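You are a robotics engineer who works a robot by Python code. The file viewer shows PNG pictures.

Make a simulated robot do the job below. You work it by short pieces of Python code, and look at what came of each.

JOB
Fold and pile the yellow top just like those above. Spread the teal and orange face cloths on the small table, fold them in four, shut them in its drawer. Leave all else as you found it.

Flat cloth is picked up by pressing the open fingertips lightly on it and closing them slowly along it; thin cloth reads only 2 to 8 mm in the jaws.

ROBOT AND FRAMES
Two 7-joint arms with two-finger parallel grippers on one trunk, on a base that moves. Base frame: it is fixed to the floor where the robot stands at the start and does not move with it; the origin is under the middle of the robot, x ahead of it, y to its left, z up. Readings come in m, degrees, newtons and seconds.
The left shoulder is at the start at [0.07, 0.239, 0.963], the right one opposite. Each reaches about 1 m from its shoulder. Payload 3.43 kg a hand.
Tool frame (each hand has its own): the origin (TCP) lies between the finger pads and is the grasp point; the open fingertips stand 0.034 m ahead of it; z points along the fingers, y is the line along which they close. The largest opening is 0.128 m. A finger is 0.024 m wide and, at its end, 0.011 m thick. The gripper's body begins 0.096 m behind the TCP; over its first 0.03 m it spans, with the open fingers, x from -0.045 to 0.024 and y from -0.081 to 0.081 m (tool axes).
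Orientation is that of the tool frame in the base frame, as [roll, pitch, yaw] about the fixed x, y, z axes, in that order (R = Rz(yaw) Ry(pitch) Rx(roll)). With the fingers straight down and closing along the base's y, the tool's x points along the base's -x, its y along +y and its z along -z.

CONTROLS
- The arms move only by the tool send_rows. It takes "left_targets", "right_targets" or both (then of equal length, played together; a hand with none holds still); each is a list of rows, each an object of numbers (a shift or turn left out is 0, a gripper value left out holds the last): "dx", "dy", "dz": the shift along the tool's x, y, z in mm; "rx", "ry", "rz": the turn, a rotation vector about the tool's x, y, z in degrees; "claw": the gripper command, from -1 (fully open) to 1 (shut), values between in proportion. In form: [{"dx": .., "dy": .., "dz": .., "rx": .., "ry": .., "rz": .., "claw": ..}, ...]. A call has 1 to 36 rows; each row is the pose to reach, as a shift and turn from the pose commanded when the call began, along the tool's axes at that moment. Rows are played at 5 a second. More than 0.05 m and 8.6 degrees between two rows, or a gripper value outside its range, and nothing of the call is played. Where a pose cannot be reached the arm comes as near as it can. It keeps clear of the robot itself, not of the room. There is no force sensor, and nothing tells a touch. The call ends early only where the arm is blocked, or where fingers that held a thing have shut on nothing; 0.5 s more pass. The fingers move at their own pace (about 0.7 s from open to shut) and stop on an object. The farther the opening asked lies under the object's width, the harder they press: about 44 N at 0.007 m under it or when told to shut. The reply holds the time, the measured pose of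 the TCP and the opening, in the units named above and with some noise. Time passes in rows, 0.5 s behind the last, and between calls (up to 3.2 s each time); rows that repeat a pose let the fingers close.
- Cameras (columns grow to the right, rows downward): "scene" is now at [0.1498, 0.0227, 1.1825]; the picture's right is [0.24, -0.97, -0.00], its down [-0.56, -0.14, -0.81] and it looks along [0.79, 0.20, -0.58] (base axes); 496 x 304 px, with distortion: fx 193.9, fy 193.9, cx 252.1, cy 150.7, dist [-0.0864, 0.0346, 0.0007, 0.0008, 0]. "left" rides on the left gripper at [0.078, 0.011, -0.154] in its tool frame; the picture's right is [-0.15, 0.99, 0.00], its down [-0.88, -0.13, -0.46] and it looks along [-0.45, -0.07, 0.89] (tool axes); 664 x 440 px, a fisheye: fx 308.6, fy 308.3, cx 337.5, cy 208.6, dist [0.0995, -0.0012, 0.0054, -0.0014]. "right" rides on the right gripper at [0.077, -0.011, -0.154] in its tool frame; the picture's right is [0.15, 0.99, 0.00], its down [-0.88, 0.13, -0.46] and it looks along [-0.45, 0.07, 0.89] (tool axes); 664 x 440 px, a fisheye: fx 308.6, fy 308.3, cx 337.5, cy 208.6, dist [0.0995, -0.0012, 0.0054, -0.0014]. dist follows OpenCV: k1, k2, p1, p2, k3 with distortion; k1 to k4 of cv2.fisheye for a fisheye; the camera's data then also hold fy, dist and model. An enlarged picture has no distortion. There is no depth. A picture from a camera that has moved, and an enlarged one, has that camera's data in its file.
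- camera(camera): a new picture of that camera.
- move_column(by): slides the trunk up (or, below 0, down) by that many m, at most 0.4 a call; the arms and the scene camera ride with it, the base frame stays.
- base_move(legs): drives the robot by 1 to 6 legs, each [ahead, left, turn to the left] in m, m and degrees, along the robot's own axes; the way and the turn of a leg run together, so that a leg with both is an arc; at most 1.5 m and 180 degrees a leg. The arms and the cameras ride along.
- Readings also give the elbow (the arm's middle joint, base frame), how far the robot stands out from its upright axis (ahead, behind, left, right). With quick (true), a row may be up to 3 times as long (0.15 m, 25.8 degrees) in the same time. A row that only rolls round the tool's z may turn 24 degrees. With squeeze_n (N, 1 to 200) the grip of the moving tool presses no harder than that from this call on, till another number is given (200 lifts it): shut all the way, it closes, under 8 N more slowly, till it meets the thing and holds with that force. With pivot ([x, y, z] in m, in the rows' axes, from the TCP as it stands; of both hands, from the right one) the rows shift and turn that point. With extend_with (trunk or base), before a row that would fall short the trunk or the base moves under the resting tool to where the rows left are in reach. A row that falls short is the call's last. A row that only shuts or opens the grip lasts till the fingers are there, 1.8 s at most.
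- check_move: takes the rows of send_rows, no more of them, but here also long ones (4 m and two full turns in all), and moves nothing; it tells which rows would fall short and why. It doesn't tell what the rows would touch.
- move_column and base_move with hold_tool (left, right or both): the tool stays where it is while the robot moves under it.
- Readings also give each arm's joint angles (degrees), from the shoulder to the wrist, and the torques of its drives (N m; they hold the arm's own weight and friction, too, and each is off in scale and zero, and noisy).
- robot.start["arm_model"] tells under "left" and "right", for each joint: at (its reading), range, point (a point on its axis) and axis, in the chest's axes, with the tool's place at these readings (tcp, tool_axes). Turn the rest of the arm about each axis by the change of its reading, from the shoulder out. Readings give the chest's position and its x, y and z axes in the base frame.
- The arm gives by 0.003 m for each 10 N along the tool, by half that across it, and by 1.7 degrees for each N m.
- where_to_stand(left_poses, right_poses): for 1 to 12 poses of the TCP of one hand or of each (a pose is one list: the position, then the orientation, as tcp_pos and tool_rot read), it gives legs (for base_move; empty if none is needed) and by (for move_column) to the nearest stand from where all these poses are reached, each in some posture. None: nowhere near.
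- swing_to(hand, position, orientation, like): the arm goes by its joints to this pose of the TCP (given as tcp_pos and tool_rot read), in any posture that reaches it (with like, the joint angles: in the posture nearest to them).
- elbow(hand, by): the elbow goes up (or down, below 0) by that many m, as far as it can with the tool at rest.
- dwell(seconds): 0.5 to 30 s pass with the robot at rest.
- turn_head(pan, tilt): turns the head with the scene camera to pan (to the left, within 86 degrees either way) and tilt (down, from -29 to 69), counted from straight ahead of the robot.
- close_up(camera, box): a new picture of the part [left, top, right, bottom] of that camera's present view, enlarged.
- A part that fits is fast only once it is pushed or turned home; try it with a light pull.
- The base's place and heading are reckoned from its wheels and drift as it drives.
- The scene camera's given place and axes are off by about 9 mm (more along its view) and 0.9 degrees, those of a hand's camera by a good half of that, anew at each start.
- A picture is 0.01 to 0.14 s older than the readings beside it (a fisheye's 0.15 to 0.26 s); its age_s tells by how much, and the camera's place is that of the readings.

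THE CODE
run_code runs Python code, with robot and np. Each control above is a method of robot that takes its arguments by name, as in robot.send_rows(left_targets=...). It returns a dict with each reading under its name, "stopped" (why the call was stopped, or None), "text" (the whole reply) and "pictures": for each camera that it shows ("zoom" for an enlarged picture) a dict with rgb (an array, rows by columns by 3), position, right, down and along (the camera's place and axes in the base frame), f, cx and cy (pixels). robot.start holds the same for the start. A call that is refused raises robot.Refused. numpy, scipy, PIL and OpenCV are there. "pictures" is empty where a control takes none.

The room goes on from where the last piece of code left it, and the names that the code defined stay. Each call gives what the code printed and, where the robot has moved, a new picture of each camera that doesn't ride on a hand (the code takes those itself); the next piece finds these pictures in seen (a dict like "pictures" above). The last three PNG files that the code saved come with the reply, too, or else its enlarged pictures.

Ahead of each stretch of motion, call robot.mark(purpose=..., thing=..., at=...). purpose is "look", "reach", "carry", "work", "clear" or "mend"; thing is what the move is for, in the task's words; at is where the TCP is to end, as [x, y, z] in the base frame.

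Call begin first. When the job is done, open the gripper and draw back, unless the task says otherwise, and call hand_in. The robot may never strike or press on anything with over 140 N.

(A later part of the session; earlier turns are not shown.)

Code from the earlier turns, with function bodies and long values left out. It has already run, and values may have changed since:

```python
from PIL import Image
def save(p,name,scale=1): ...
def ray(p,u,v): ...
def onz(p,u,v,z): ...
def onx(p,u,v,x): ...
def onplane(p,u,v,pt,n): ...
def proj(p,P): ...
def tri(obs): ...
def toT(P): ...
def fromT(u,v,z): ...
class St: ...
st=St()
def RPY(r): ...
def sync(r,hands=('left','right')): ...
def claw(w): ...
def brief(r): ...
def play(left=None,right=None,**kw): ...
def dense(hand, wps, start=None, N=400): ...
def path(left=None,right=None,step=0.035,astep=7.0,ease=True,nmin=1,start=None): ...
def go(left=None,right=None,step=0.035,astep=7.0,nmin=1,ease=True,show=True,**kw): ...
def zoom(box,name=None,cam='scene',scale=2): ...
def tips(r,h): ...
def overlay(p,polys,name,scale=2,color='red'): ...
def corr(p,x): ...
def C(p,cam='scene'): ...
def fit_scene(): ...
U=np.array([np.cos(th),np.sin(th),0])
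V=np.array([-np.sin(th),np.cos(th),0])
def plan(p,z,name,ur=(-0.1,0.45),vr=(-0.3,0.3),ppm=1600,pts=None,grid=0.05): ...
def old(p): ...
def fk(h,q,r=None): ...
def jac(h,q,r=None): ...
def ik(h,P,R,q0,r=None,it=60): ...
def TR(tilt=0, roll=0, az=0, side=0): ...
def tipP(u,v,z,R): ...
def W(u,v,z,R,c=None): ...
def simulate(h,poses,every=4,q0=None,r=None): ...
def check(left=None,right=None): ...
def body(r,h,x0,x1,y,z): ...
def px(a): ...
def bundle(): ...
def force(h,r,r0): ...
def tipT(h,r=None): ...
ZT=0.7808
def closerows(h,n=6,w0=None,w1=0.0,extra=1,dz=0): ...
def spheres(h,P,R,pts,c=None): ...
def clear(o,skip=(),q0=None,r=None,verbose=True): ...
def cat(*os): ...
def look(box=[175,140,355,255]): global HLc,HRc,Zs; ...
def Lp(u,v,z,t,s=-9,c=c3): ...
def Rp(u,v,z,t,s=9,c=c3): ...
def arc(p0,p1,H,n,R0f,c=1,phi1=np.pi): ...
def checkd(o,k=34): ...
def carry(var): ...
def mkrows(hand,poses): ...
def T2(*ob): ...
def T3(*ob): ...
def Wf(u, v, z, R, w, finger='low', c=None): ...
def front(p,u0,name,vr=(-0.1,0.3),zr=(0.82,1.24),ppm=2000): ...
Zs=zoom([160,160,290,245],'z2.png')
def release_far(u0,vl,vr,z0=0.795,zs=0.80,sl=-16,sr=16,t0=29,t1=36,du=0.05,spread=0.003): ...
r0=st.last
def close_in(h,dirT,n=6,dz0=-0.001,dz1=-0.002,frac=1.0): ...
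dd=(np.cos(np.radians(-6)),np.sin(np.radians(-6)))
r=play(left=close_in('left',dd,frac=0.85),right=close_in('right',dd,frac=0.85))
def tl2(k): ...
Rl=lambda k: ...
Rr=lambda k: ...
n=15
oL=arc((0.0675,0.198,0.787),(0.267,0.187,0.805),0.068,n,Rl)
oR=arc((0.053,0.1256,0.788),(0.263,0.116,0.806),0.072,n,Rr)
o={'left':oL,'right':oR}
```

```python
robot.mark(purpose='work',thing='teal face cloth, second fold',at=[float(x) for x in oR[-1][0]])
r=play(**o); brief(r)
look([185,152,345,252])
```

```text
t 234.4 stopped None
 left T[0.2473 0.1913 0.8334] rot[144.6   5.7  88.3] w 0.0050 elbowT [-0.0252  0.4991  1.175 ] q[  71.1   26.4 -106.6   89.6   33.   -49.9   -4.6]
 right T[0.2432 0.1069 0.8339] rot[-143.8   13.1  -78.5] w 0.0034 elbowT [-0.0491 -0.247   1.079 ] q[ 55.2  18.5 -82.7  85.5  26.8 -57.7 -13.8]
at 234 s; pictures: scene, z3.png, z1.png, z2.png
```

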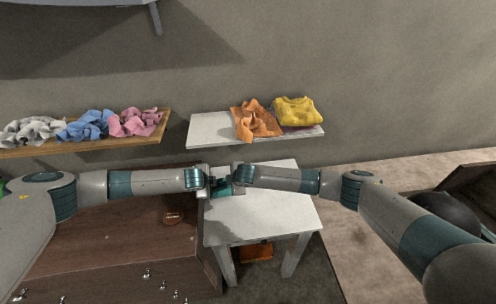

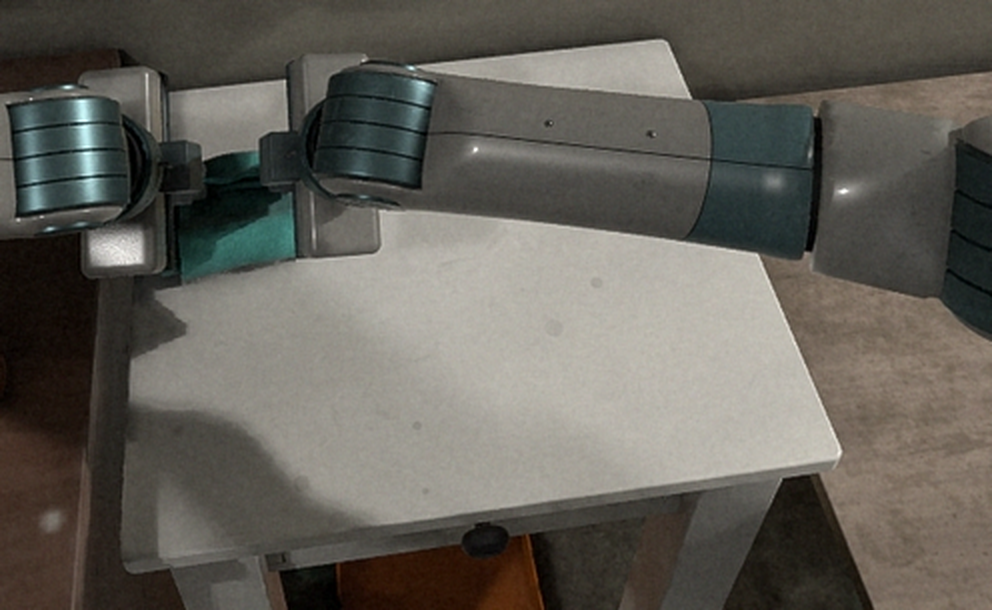

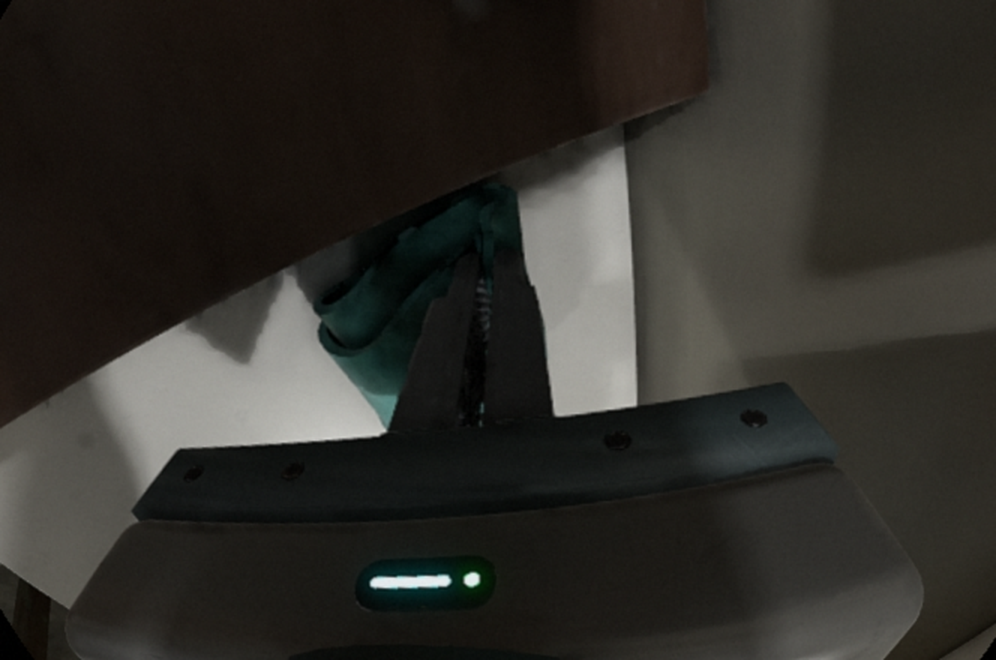

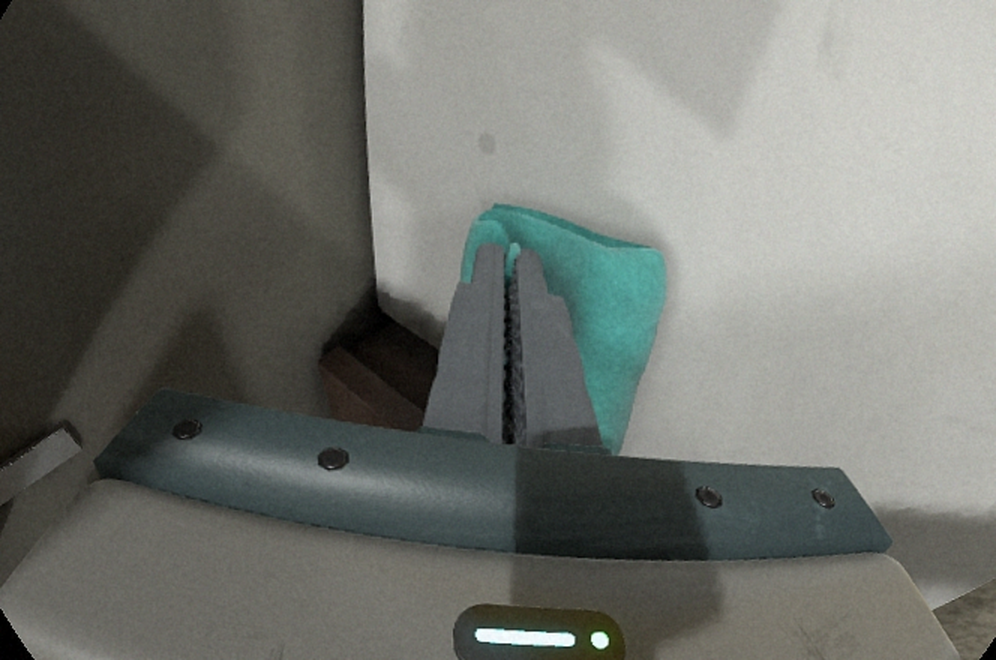

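```python
zl=zoom([195,105,385,295],'p1.png',cam='left',scale=1.3)
im=np.array(Image.open('p1.png')).astype(float); Image.fromarray((255*(im/255)**0.6).astype(np.uint8)).save('p1.png')
zr=zoom([280,115,470,305],'p2.png',cam='right',scale=1.3)
zs=zoom([200,160,250,205],'p3.png',scale=2)
```

```text
at 234 s; pictures: p1.png, p2.png, p3.png
```

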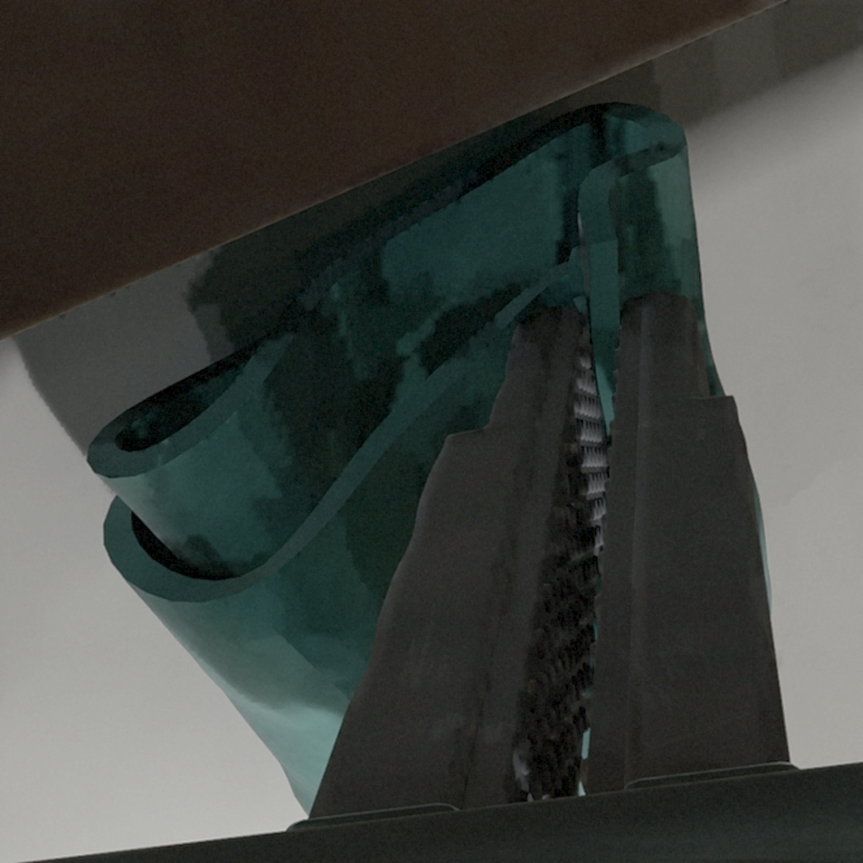

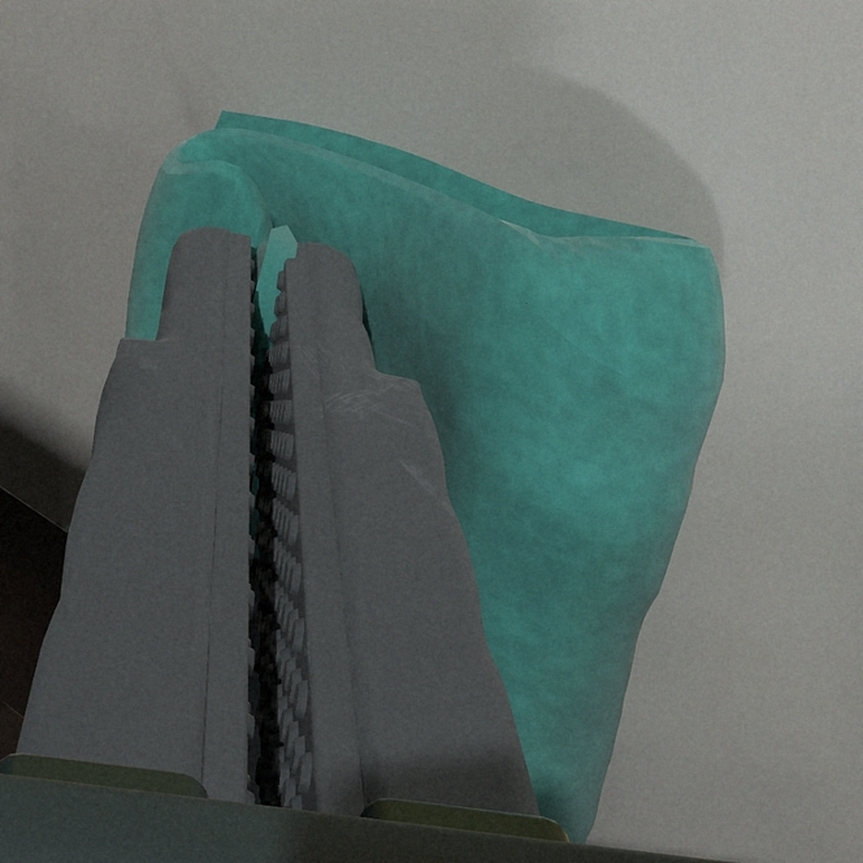

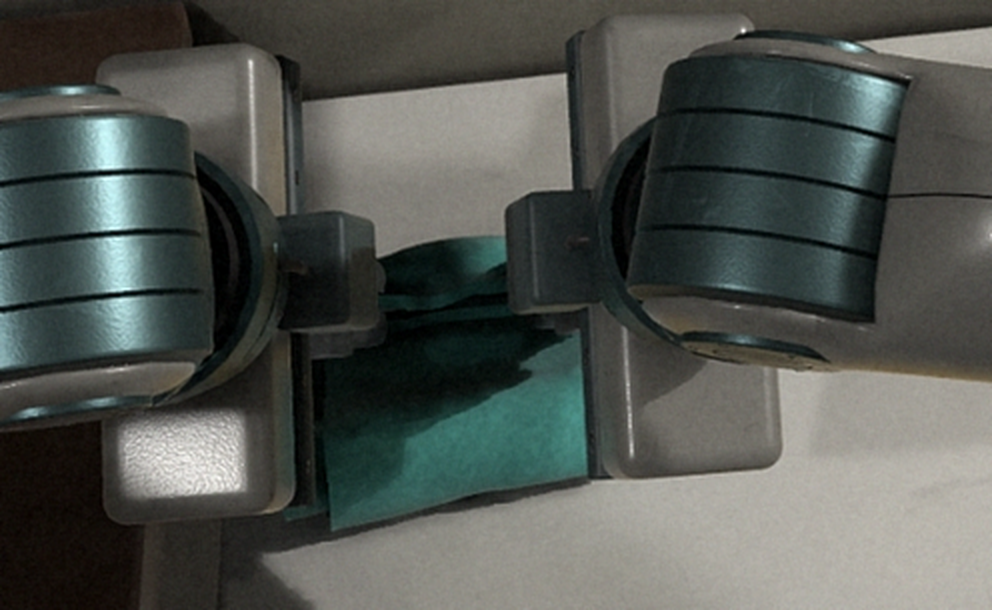

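```python
def onT(p,s,u,v,z,cam='scene'): return toT(onz(C(p,cam),(u+.5)/s-.5,(v+.5)/s-.5,z)).round(4)
print('R lower corner',onT(zr,1.3,222,112,0.785,'right'),onT(zr,1.3,222,112,0.79,'right'))
print('R bulge',onT(zr,1.3,165,165,0.80,'right'),onT(zr,1.3,128,330,0.80,'right'))
print('R fold',onT(zr,1.3,712,250,0.79,'right'),onT(zr,1.3,590,840,0.79,'right'))
print('L bulge',onT(zl,1.3,685,135,0.80,'left'),onT(zl,1.3,720,390,0.80,'left'))
print('L fold',onT(zl,1.3,88,460,0.788,'left'),onT(zl,1.3,105,545,0.788,'left'))
print('S fold',onT(zs,2,330,530,0.787),onT(zs,2,585,478,0.787),'bulge',onT(zs,2,470,237,0.805))
print(tipT('left'),tipT('right'))
```

```text
R lower corner [0.2871 0.0996 0.785 ] [0.2834 0.0963 0.79  ]
R bulge [0.2862 0.1031 0.8   ] [0.2922 0.1389 0.8   ]
R fold [0.2047 0.0841 0.79  ] [0.1862 0.2031 0.79  ]
L bulge [0.2923 0.215  0.8   ] [0.2895 0.1677 0.8   ]
L fold [0.1914 0.204  0.788 ] [0.1878 0.1906 0.788 ]
S fold [0.1905 0.1962 0.787 ] [0.1979 0.1127 0.787 ] bulge [0.2916 0.1454 0.805 ]
[0.2665 0.1862 0.8058] [0.2625 0.1152 0.8072]
at 234 s; pictures: none, as the robot has not moved
```

```python
def two(pts,vl,vr,azs=-3,sl=-7,sr=16,c=1,dul=0.002):
    L=[W(u+dul,vl+dv,z,TR(t,90,az=azs,side=sl),c) for u,z,t,dv in pts]
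    R=[W(u-dul,vr+dv,z+0.001,TR(t,-90,az=azs,side=sr),c) for u,z,t,dv in pts]
    return L,R
L,R=two([(0.245,0.848,37,0),(0.198,0.886,33,0),(0.15,0.908,22,0),(0.11,0.912,10,0)],0.187,0.116)
o=path(L,R,step=0.028); print(len(o['left'])); clear(o); checkd(o)
```

```text
9
left joint margins [ 86.  50.  41.  32.  94.  48. 161.] end [  84.   32. -104.  110.   70.  -67.  -11.]
right joint margins [109.  42.  64.  36. 106.  32. 158.] end [ 61.  23. -75. 108.  58. -83.  -9.]
{('left', 'shelf'): (0.015, 'body', 3), ('left', 'dresser'): (0.036, 'body', 0), ('left', 'tin'): (0.055, 'body', 0), ('left', 'shelfL'): (0.053, 'fore', 0), ('right', 'shelf'): (0.02, 'body', 3), ('arms',): (0.024, 'body', 'body', 8)}
every row is in reach
at 234 s; pictures: scene
```

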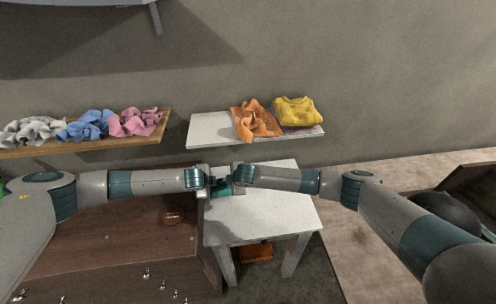

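```python
L,R=two([(0.243,0.845,39,0),(0.195,0.882,37,0),(0.145,0.906,27,0),(0.10,0.912,13,0)],0.187,0.116)
o=path(L,R,step=0.028); clear(o)
robot.mark(purpose='mend',thing='teal face cloth, second fold',at=[float(x) for x in o['right'][-1][0]])
r=play(**o); brief(r)
look([185,152,345,252])
```

```text
left joint margins [ 87.  50.  41.  28. 100.  47. 166.] end [  83.   33. -103.  115.   64.  -68.   -6.]
right joint margins [110.  42.  64.  32. 111.  31. 159.] end [ 60.  23. -75. 112.  53. -84.  -7.]
{('left', 'shelf'): (0.029, 'body', 3), ('left', 'dresser'): (0.034, 'body', 0), ('left', 'tin'): (0.054, 'body', 0), ('left', 'shelfL'): (0.056, 'fore', 0), ('right', 'shelf'): (0.034, 'body', 3), ('arms',): (0.024, 'body', 'body', 9)}
t 237.0 stopped None
 left T[0.0946 0.1911 0.9449] rot[166.7   7.   90.8] w 0.0048 elbowT [-0.0269  0.5445  1.258 ] q[  82.8   33.1 -103.5  115.5   63.7  -68.3   -5.7]
 right T[0.0903 0.1066 0.945 ] rot[-166.5   15.4  -84.1] w 0.0034 elbowT [-0.0374 -0.2823  1.116 ] q[ 59.9  23.3 -75.6 112.3  53.  -84.4  -6. ]
at 237 s; pictures: scene, z3.png, z1.png, z2.png
```

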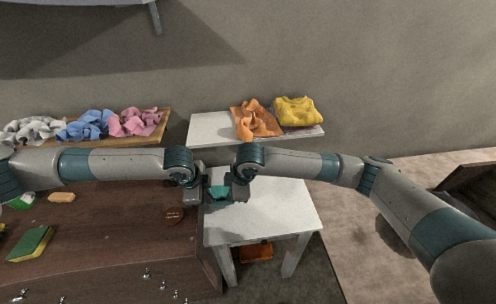

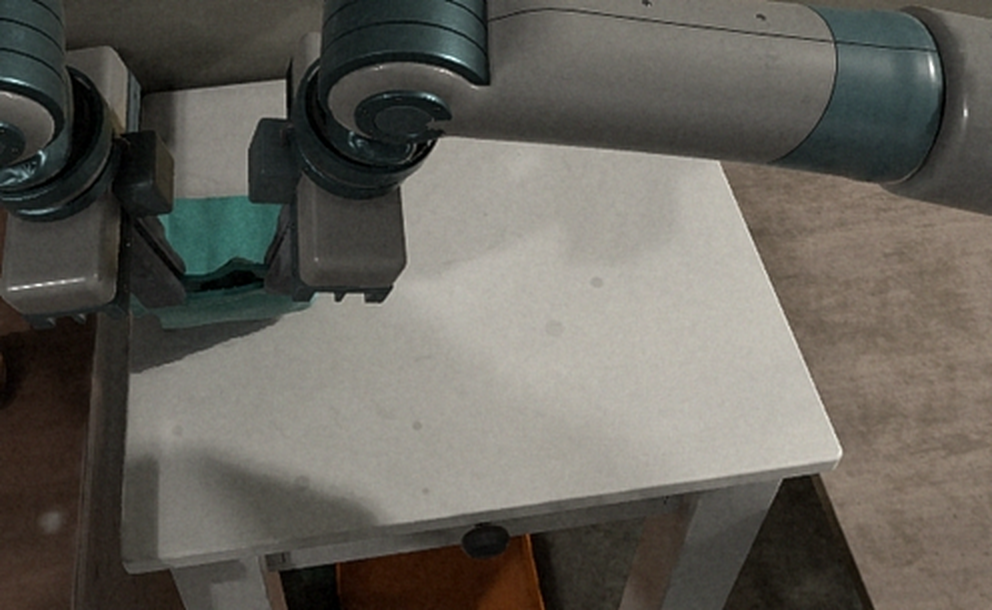

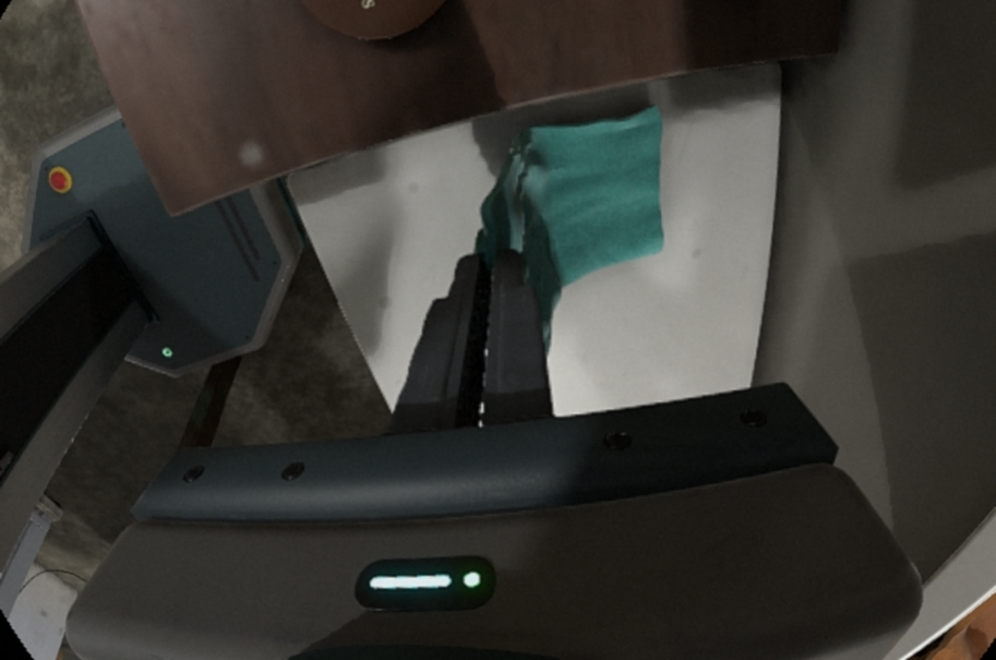

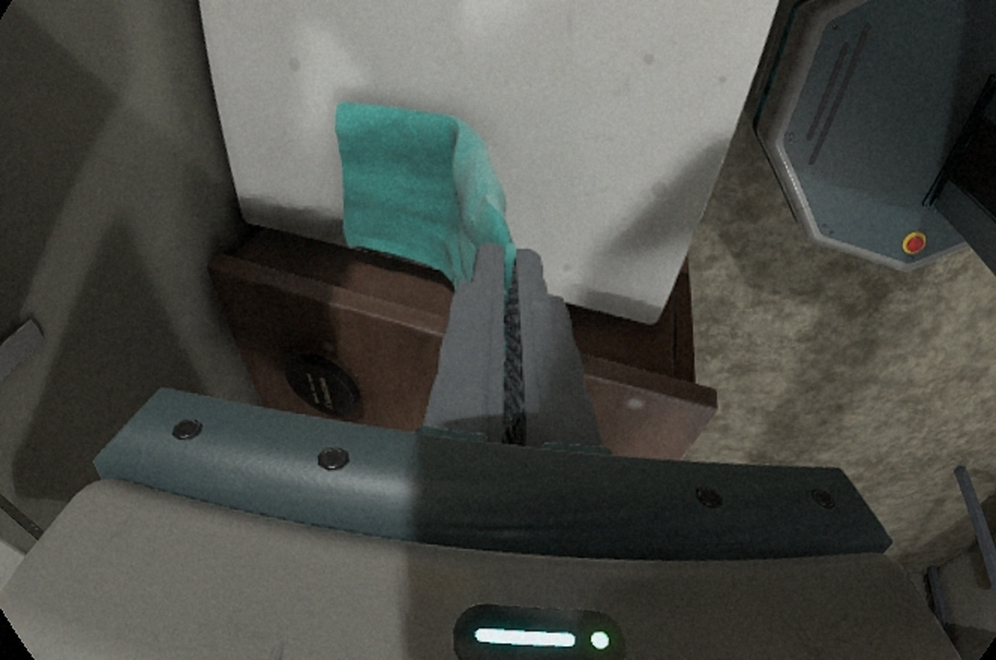

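```python
def bright(name,g=0.6):
    im=np.array(Image.open(name)).astype(float); Image.fromarray((255*(im/255)**g).astype(np.uint8)).save(name)
zl=zoom([290,55,470,235],'p1.png',cam='left',scale=1.3); bright('p1.png')
zr=zoom([205,50,375,220],'p2.png',cam='right',scale=1.3)
print('far edge L cam',onT(HLc,1.5,659,107,0.786,'left'),onT(HLc,1.5,663,247,0.79,'left'))
print('far edge R cam',onT(HRc,1.5,339,104,0.79,'right'),onT(HRc,1.5,346,245,0.786,'right'))
print('bend L',onT(HLc,1.5,522,130,0.786,'left'),onT(HLc,1.5,562,285,0.79,'left'))
print('bend R',onT(HRc,1.5,456,119,0.79,'right'))
plan(C(HLc,'left'),ZT+0.006,'p3.png',ur=(-0.02,0.33),vr=(0.0,0.26),ppm=2600);
```

```text
far edge L cam [0.2632 0.212  0.786 ] [0.2583 0.0977 0.79  ]
far edge R cam [0.2553 0.0971 0.79  ] [0.2663 0.223  0.786 ]
bend L [0.1583 0.2177 0.786 ] [0.1663 0.0914 0.79  ]
bend R [0.1671 0.0962 0.79  ]
at 237 s; pictures: p1.png, p2.png, p3.png
```

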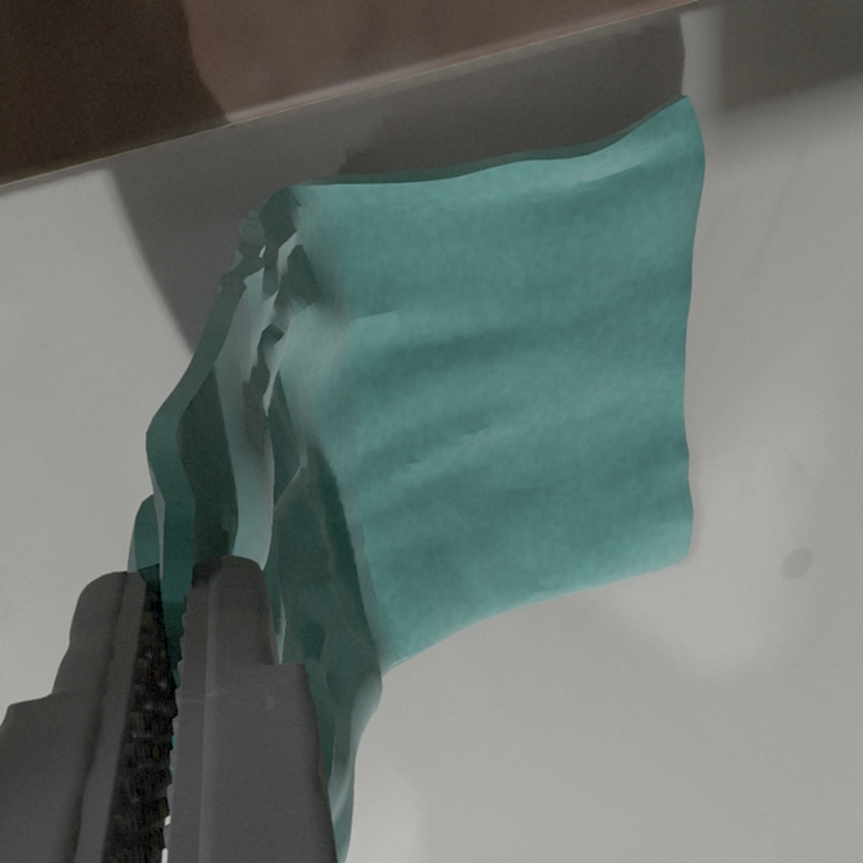

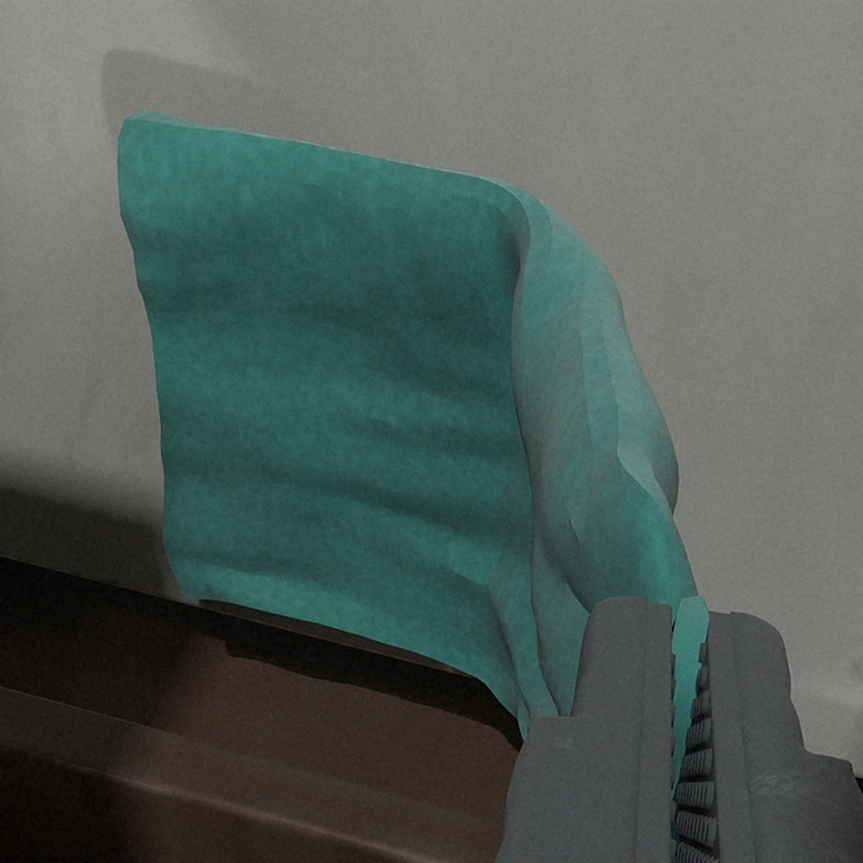

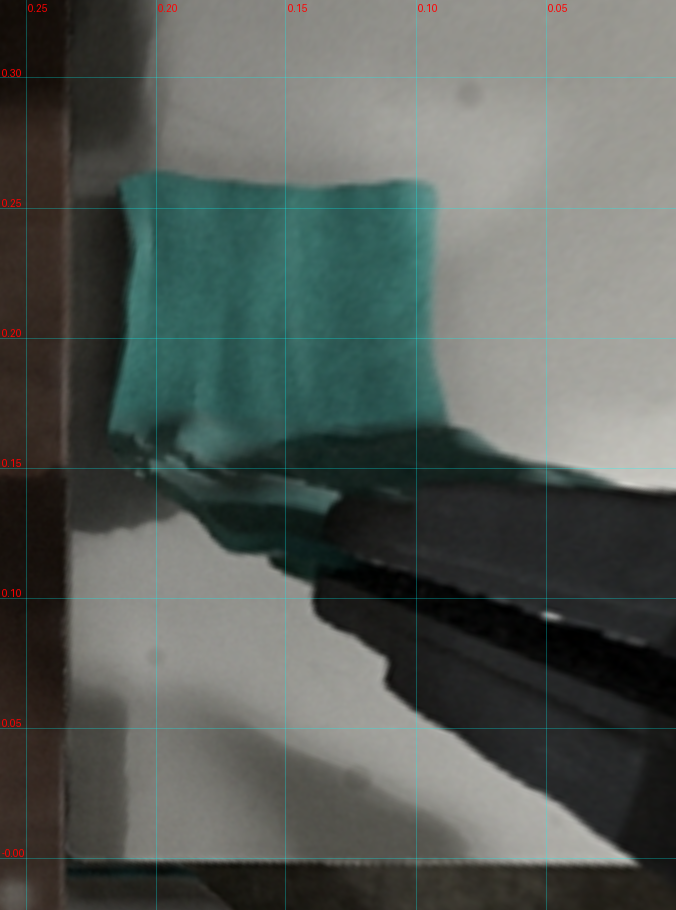

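```python
L,R=two([(0.045,0.898,0,-0.002),(-0.005,0.872,-12,-0.004),(-0.005,0.853,-18,-0.004)],0.187,0.116)
o=path(L,R,step=0.025); clear(o); checkd(o)
robot.mark(purpose='mend',thing='teal face cloth, second fold',at=[float(x) for x in o['right'][-1][0]])
r=play(**o); brief(r)
look([185,152,345,252])
```

```text
left joint margins [ 87.  52.  43.  29.  71.  43. 152.] end [  77.   29. -104.  103.   93.  -72.  -20.]
right joint margins [111.  46.  72.  32.  86.  29. 160.] end [ 53.  23. -73. 102.  78. -86. -12.]
{('left', 'shelf'): (0.05, 'body', 0), ('right', 'shelf'): (0.057, 'body', 0), ('arms',): (0.024, 'body', 'body', 6)}
every row is in reach
t 239.2 stopped None
 left T[0.0075 0.186  0.8851] rot[-161.7    6.8   94.6] w 0.0048 elbowT [-0.0215  0.5168  1.214 ] q[  76.5   29.  -103.5  103.3   93.3  -72.4  -20.2]
 right T[0.0026 0.1013 0.8849] rot[161.3  15.1 -92.5] w 0.0031 elbowT [-0.0623 -0.2799  1.076 ] q[ 53.   22.8 -72.8 102.5  77.8 -86.1 -11.3]
at 239 s; pictures: scene, z3.png, z1.png, z2.png
```

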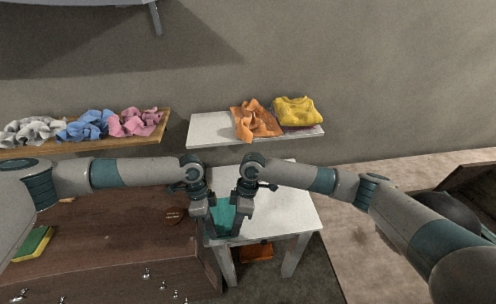

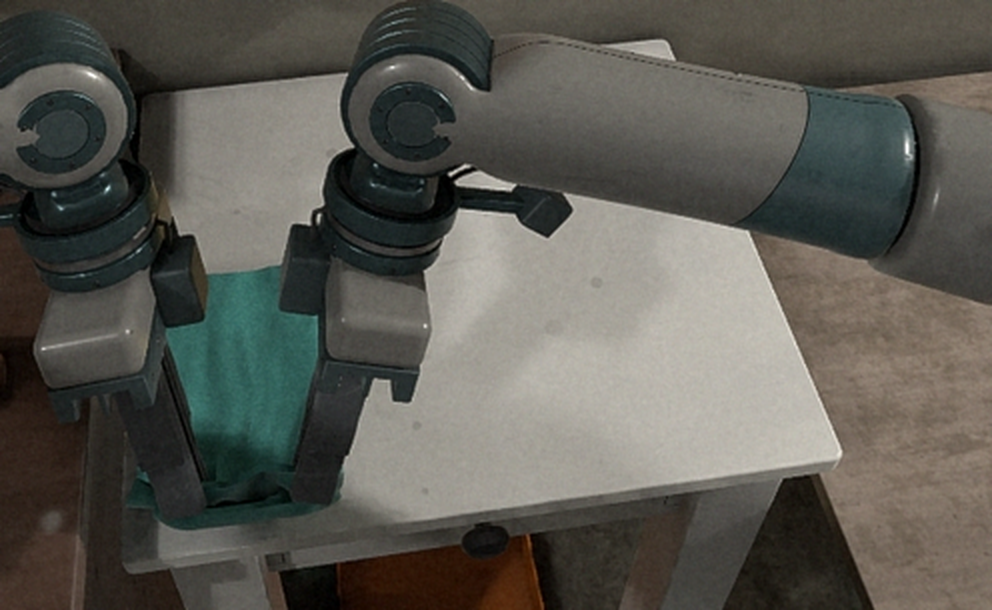

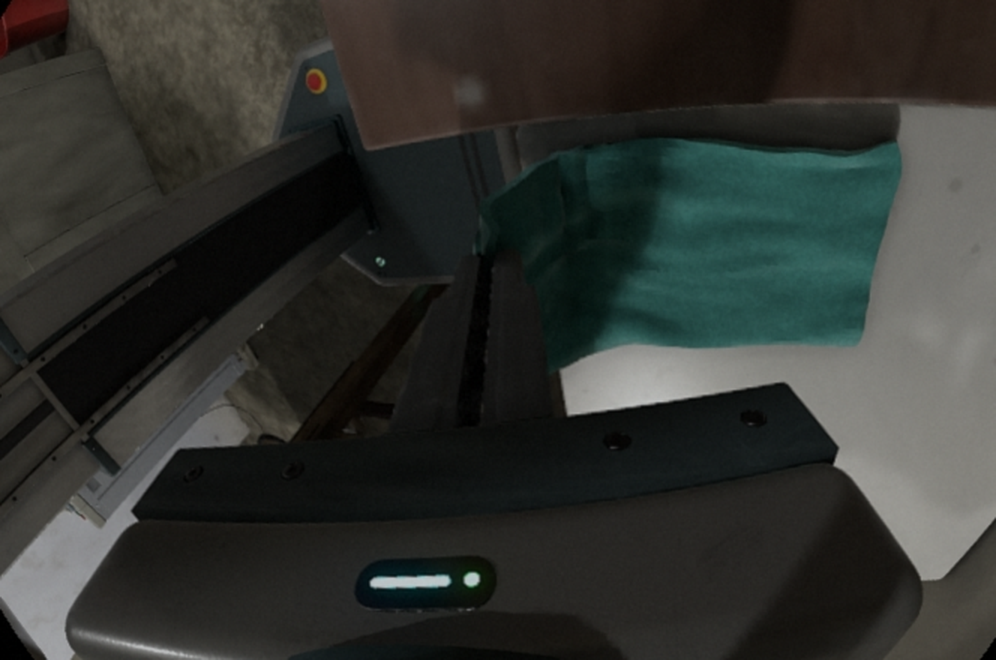

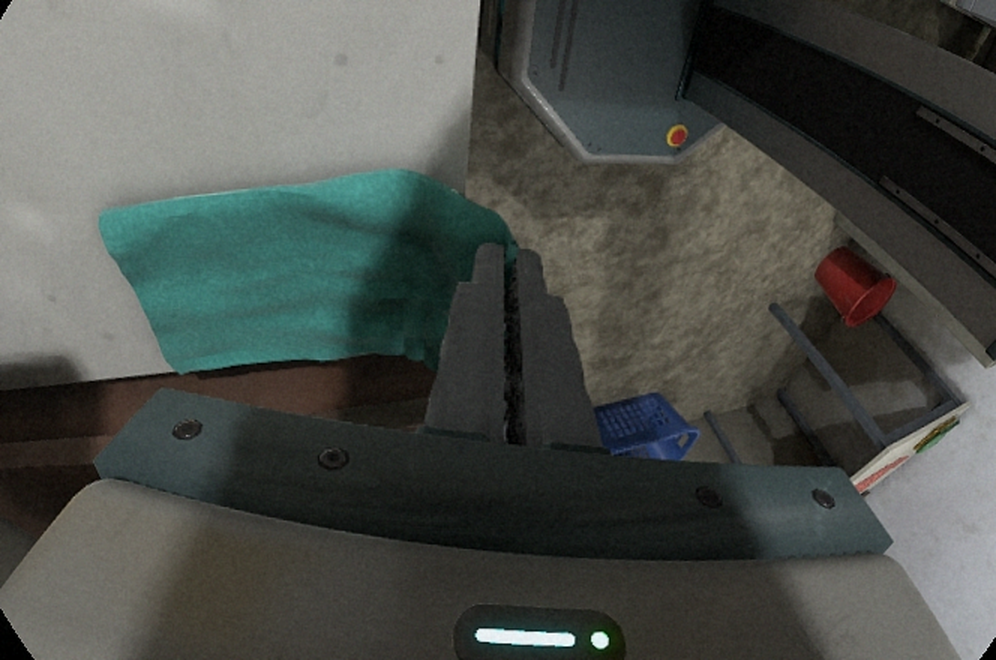

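```python
print('far edge L cam',onT(HLc,1.5,897,142,0.786,'left'),onT(HLc,1.5,860,345,0.79,'left'))
print('far edge R cam',onT(HRc,1.5,100,214,0.79,'right'),onT(HRc,1.5,178,372,0.786,'right'))
print('bend R',onT(HRc,1.5,405,170,0.79,'right'))
plan(C(HLc,'left'),ZT+0.006,'p3.png',ur=(-0.02,0.33),vr=(0.0,0.26),ppm=2600);
L,R=two([(0.035,0.866,-16,-0.003),(0.09,0.868,-8,-0.001),(0.138,0.848,2,0.0),(0.166,0.820,9,0.0),(0.172,0.806,11,0.0)],0.187,0.116,azs=-1)
o=path(L,R,step=0.02); print(len(o['left'])); clear(o); checkd(o)
```

```text
far edge L cam [0.187 0.215 0.786] [0.188  0.0956 0.79  ]
far edge R cam [0.1842 0.0972 0.79  ] [0.1903 0.223  0.786 ]
bend R [0.028 0.092 0.79 ]
12
left joint margins [ 91.  49.  41.  42.  70.  42. 148.] end [  75.   26. -106.   91.   66.  -58.  -18.]
right joint margins [112.  42.  71.  43.  85.  28. 147.] end [ 55.  19. -76.  88.  54. -70. -25.]
{('left', 'shelf'): (0.003, 'wrist', 8), ('left', 'dresser'): (0.04, 'finger', 11), ('left', 'shelfL'): (0.03, 'fore', 7), ('right', 'shelf'): (0.007, 'wrist', 8), ('arms',): (0.024, 'body', 'body', 11)}
every row is in reach
at 239 s; pictures: scene, p3.png
```

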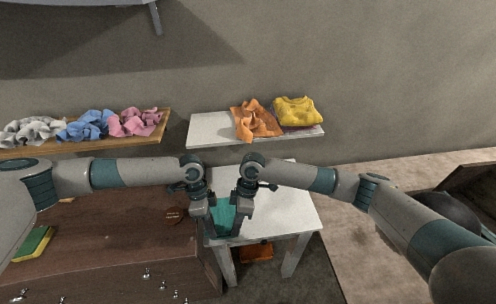

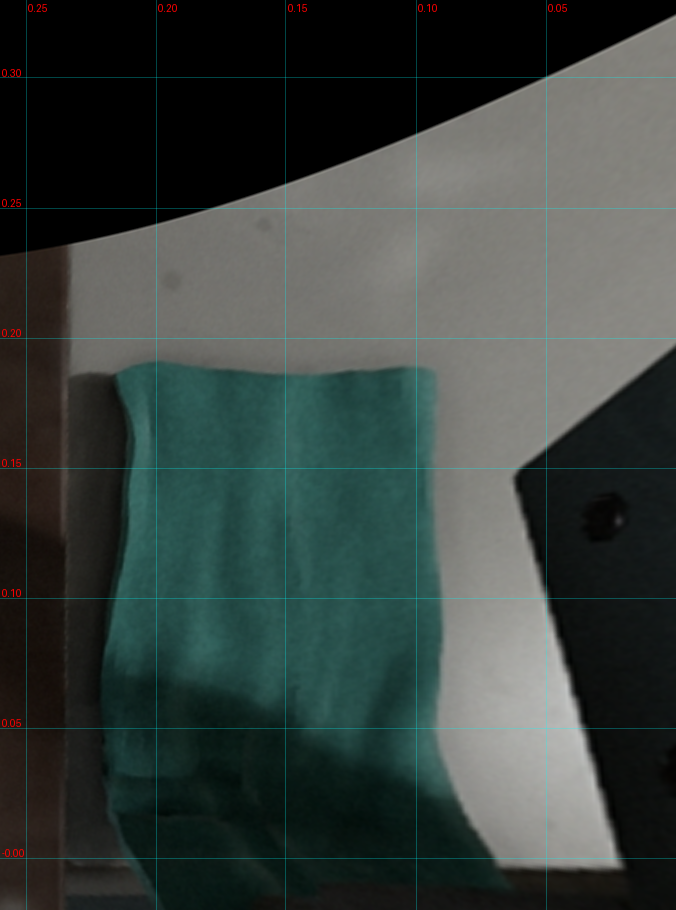

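```python
L,R=two([(0.035,0.866,-15,-0.002),(0.09,0.868,-3,0.0),(0.138,0.848,8,0.002),(0.166,0.820,14,0.003),(0.172,0.806,15,0.003)],0.187,0.116,azs=-1,dul=0.001)
o=path(L,R,step=0.02); clear(o)
robot.mark(purpose='work',thing='teal face cloth, second fold',at=[float(x) for x in o['right'][-1][0]])
r=play(**o); brief(r)
look([185,152,345,252])
zl=zoom([170,90,400,320],'z1.png',cam='left',scale=1.3); bright('z1.png')
zr=zoom([270,90,500,320],'z2.png',cam='right',scale=1.3)
```

```text
left joint margins [ 90.  51.  41.  42.  71.  42. 151.] end [  74.   28. -106.   95.   59.  -58.  -13.]
right joint margins [112.  43.  69.  43.  86.  28. 150.] end [ 55.  20. -78.  91.  49. -69. -22.]
{('left', 'shelf'): (0.029, 'body', 5), ('left', 'dresser'): (0.036, 'finger', 10), ('left', 'shelfL'): (0.05, 'fore', 4), ('right', 'shelf'): (0.031, 'wrist', 8), ('arms',): (0.024, 'body', 'body', 10)}
t 242.0 stopped None
 left T[0.1639 0.1937 0.8393] rot[164.8   6.8  92.6] w 0.0048 elbowT [-0.022   0.5109  1.199 ] q[  74.5   28.  -106.2   95.9   58.4  -57.8  -12.7]
 right T[0.1621 0.1094 0.8401] rot[-164.8   15.6  -81.3] w 0.0031 elbowT [-0.0502 -0.2579  1.082 ] q[ 55.2  20.  -78.   91.3  49.4 -69.1 -21.3]
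at 242 s; pictures: scene, z3.png, z1.png, z2.png
```

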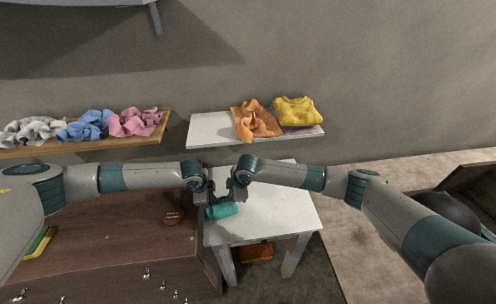

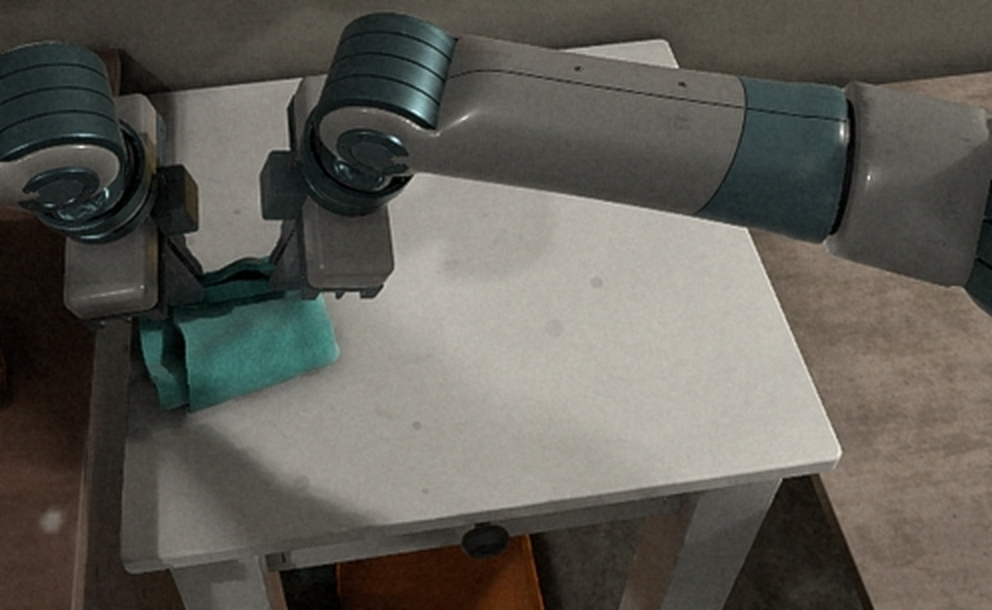

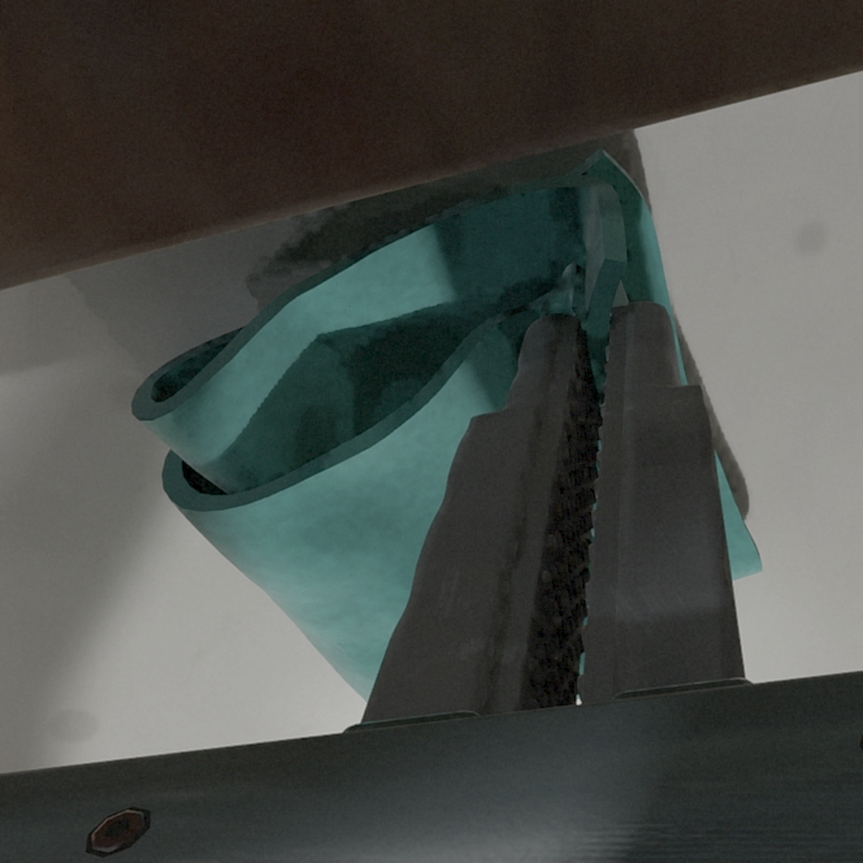

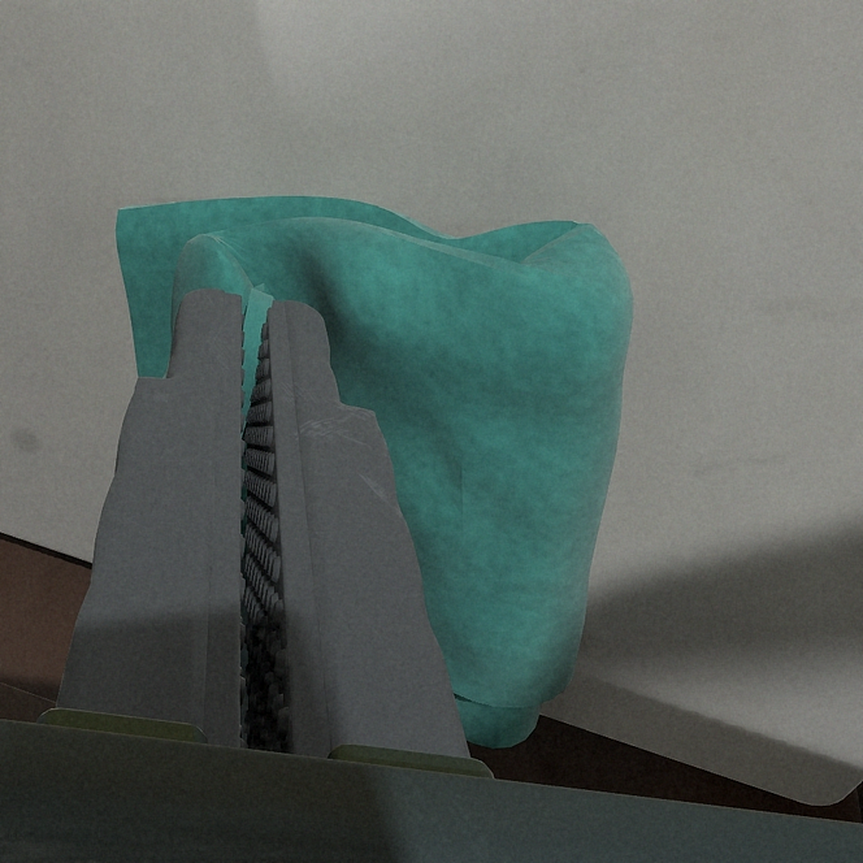

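```python
print('L lower corner',onT(zl,1.3,603,151,0.787,'left'),onT(zl,1.3,762,570,0.787,'left'))
print('L fold',onT(zl,1.3,132,410,0.788,'left'),onT(zl,1.3,165,480,0.788,'left'))
print('R lower corner',onT(zr,1.3,118,209,0.787,'right'),'bulge',onT(zr,1.3,200,238,0.805,'right'),'fold',onT(zr,1.3,620,270,0.795,'right'),onT(zr,1.3,567,690,0.79,'right'))
print('tri fold right',T3((C(zr,'right'),1.3,600,228),(C(Zs),2,338,355)))
plan(C(Zs),ZT+0.012,'p1.png',ur=(0.02,0.25),vr=(0.03,0.26),ppm=3500);
```

```text
L lower corner [0.1838 0.2251 0.787 ] [0.2049 0.1047 0.787 ]
L fold [0.08  0.199 0.788] [0.0794 0.1818 0.788 ]
R lower corner [0.2046 0.1085 0.787 ] bulge [0.1818 0.0982 0.805 ] fold [0.1092 0.0875 0.795 ] [0.0781 0.205  0.79  ]
tri fold right (array([0.1142, 0.0869, 0.7848]), [0.0009, 0.0009])
at 242 s; pictures: p1.png
```

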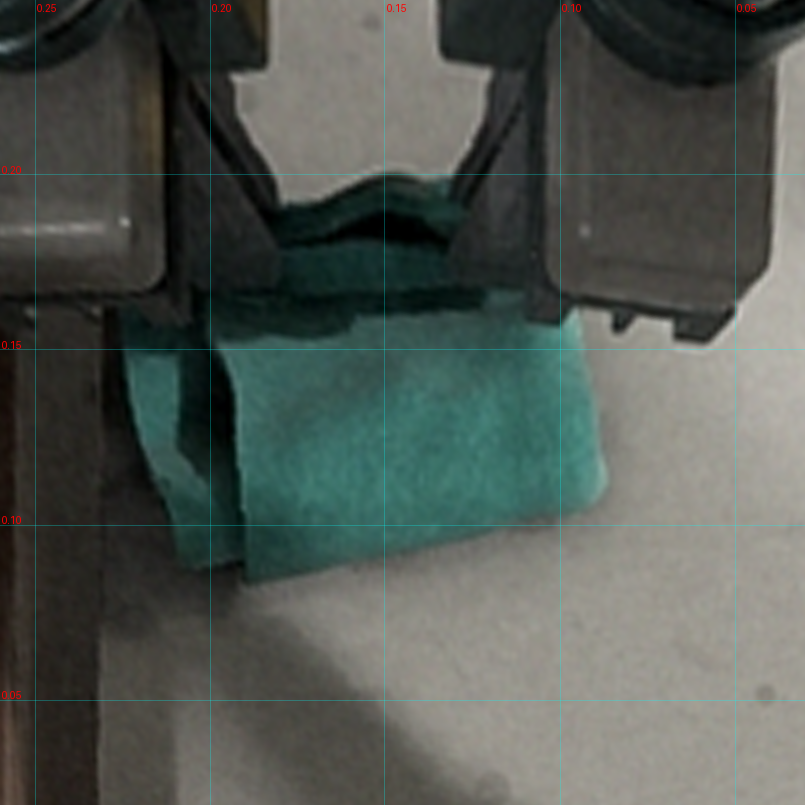

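```python
RL=TR(17,90,az=5,side=-7); RR=TR(18,-90,az=5,side=16)
c22=claw(0.022)
a={'left':[W(0.174,0.194,0.805,TR(16,90,az=2,side=-7),1),W(0.174,0.197,0.804,RL,1),W(0.180,0.198,0.806,RL,c22),W(0.183,0.198,0.8065,RL,c22)],
   'right':[W(0.177,0.123,0.807,TR(17,-90,az=2,side=16),1),W(0.182,0.126,0.807,RR,1),W(0.188,0.127,0.809,RR,c22),W(0.191,0.127,0.8095,RR,c22)]}
RLb=TR(23,90,az=5,side=-7); RRb=TR(24,-90,az=5,side=16)
b=path([W(0.206,0.200,0.8085,RLb,c22),W(0.213,0.199,0.822,TR(27,90,az=5,side=-7),c22),W(0.19,0.195,0.86,TR(31,88,az=3,side=-7),c22)],
       [W(0.216,0.129,0.8115,RRb,c22),W(0.222,0.126,0.825,TR(28,-90,az=5,side=16),c22),W(0.19,0.095,0.865,TR(32,-86,az=3,side=14),c22)],step=0.015,start={h:a[h][-1] for h in a})
o=cat(a,b); print(len(o['left'])); clear(o)
robot.mark(purpose='clear',thing='teal face cloth, folded',at=[float(x) for x in o['right'][-1][0]])
r=play(**o); brief(r)
look([185,152,345,252])
```

```text
12
left joint margins [ 96.  51.  41.  37. 108.  50. 163.] end [  74.   31. -105.  107.   36.  -65.    6.]
right joint margins [114.  42.  68.  40. 114.  45. 143.] end [ 54.  25. -78. 104.  32. -70. -15.]
{('left', 'shelf'): (0.032, 'wrist', 3), ('left', 'dresser'): (0.029, 'finger', 4), ('left', 'shelfL'): (0.053, 'fore', 4), ('right', 'shelf'): (0.017, 'wrist', 4), ('arms',): (0.024, 'body', 'body', 0)}
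t 245.0 stopped None
 left T[0.1724 0.1979 0.8889] rot[149.    7.   96.6] w 0.0218 elbowT [-0.0322  0.5309  1.201 ] q[  74.2   31.  -104.7  107.9   35.9  -65.9    6.5]
 right T[0.1731 0.0846 0.8929] rot[-148.2   13.8  -77.7] w 0.0221 elbowT [-0.0638 -0.2958  1.083 ] q[ 54.   25.3 -77.1 104.6  31.7 -70.9 -14.6]
at 245 s; pictures: scene, z3.png, z1.png, z2.png
```

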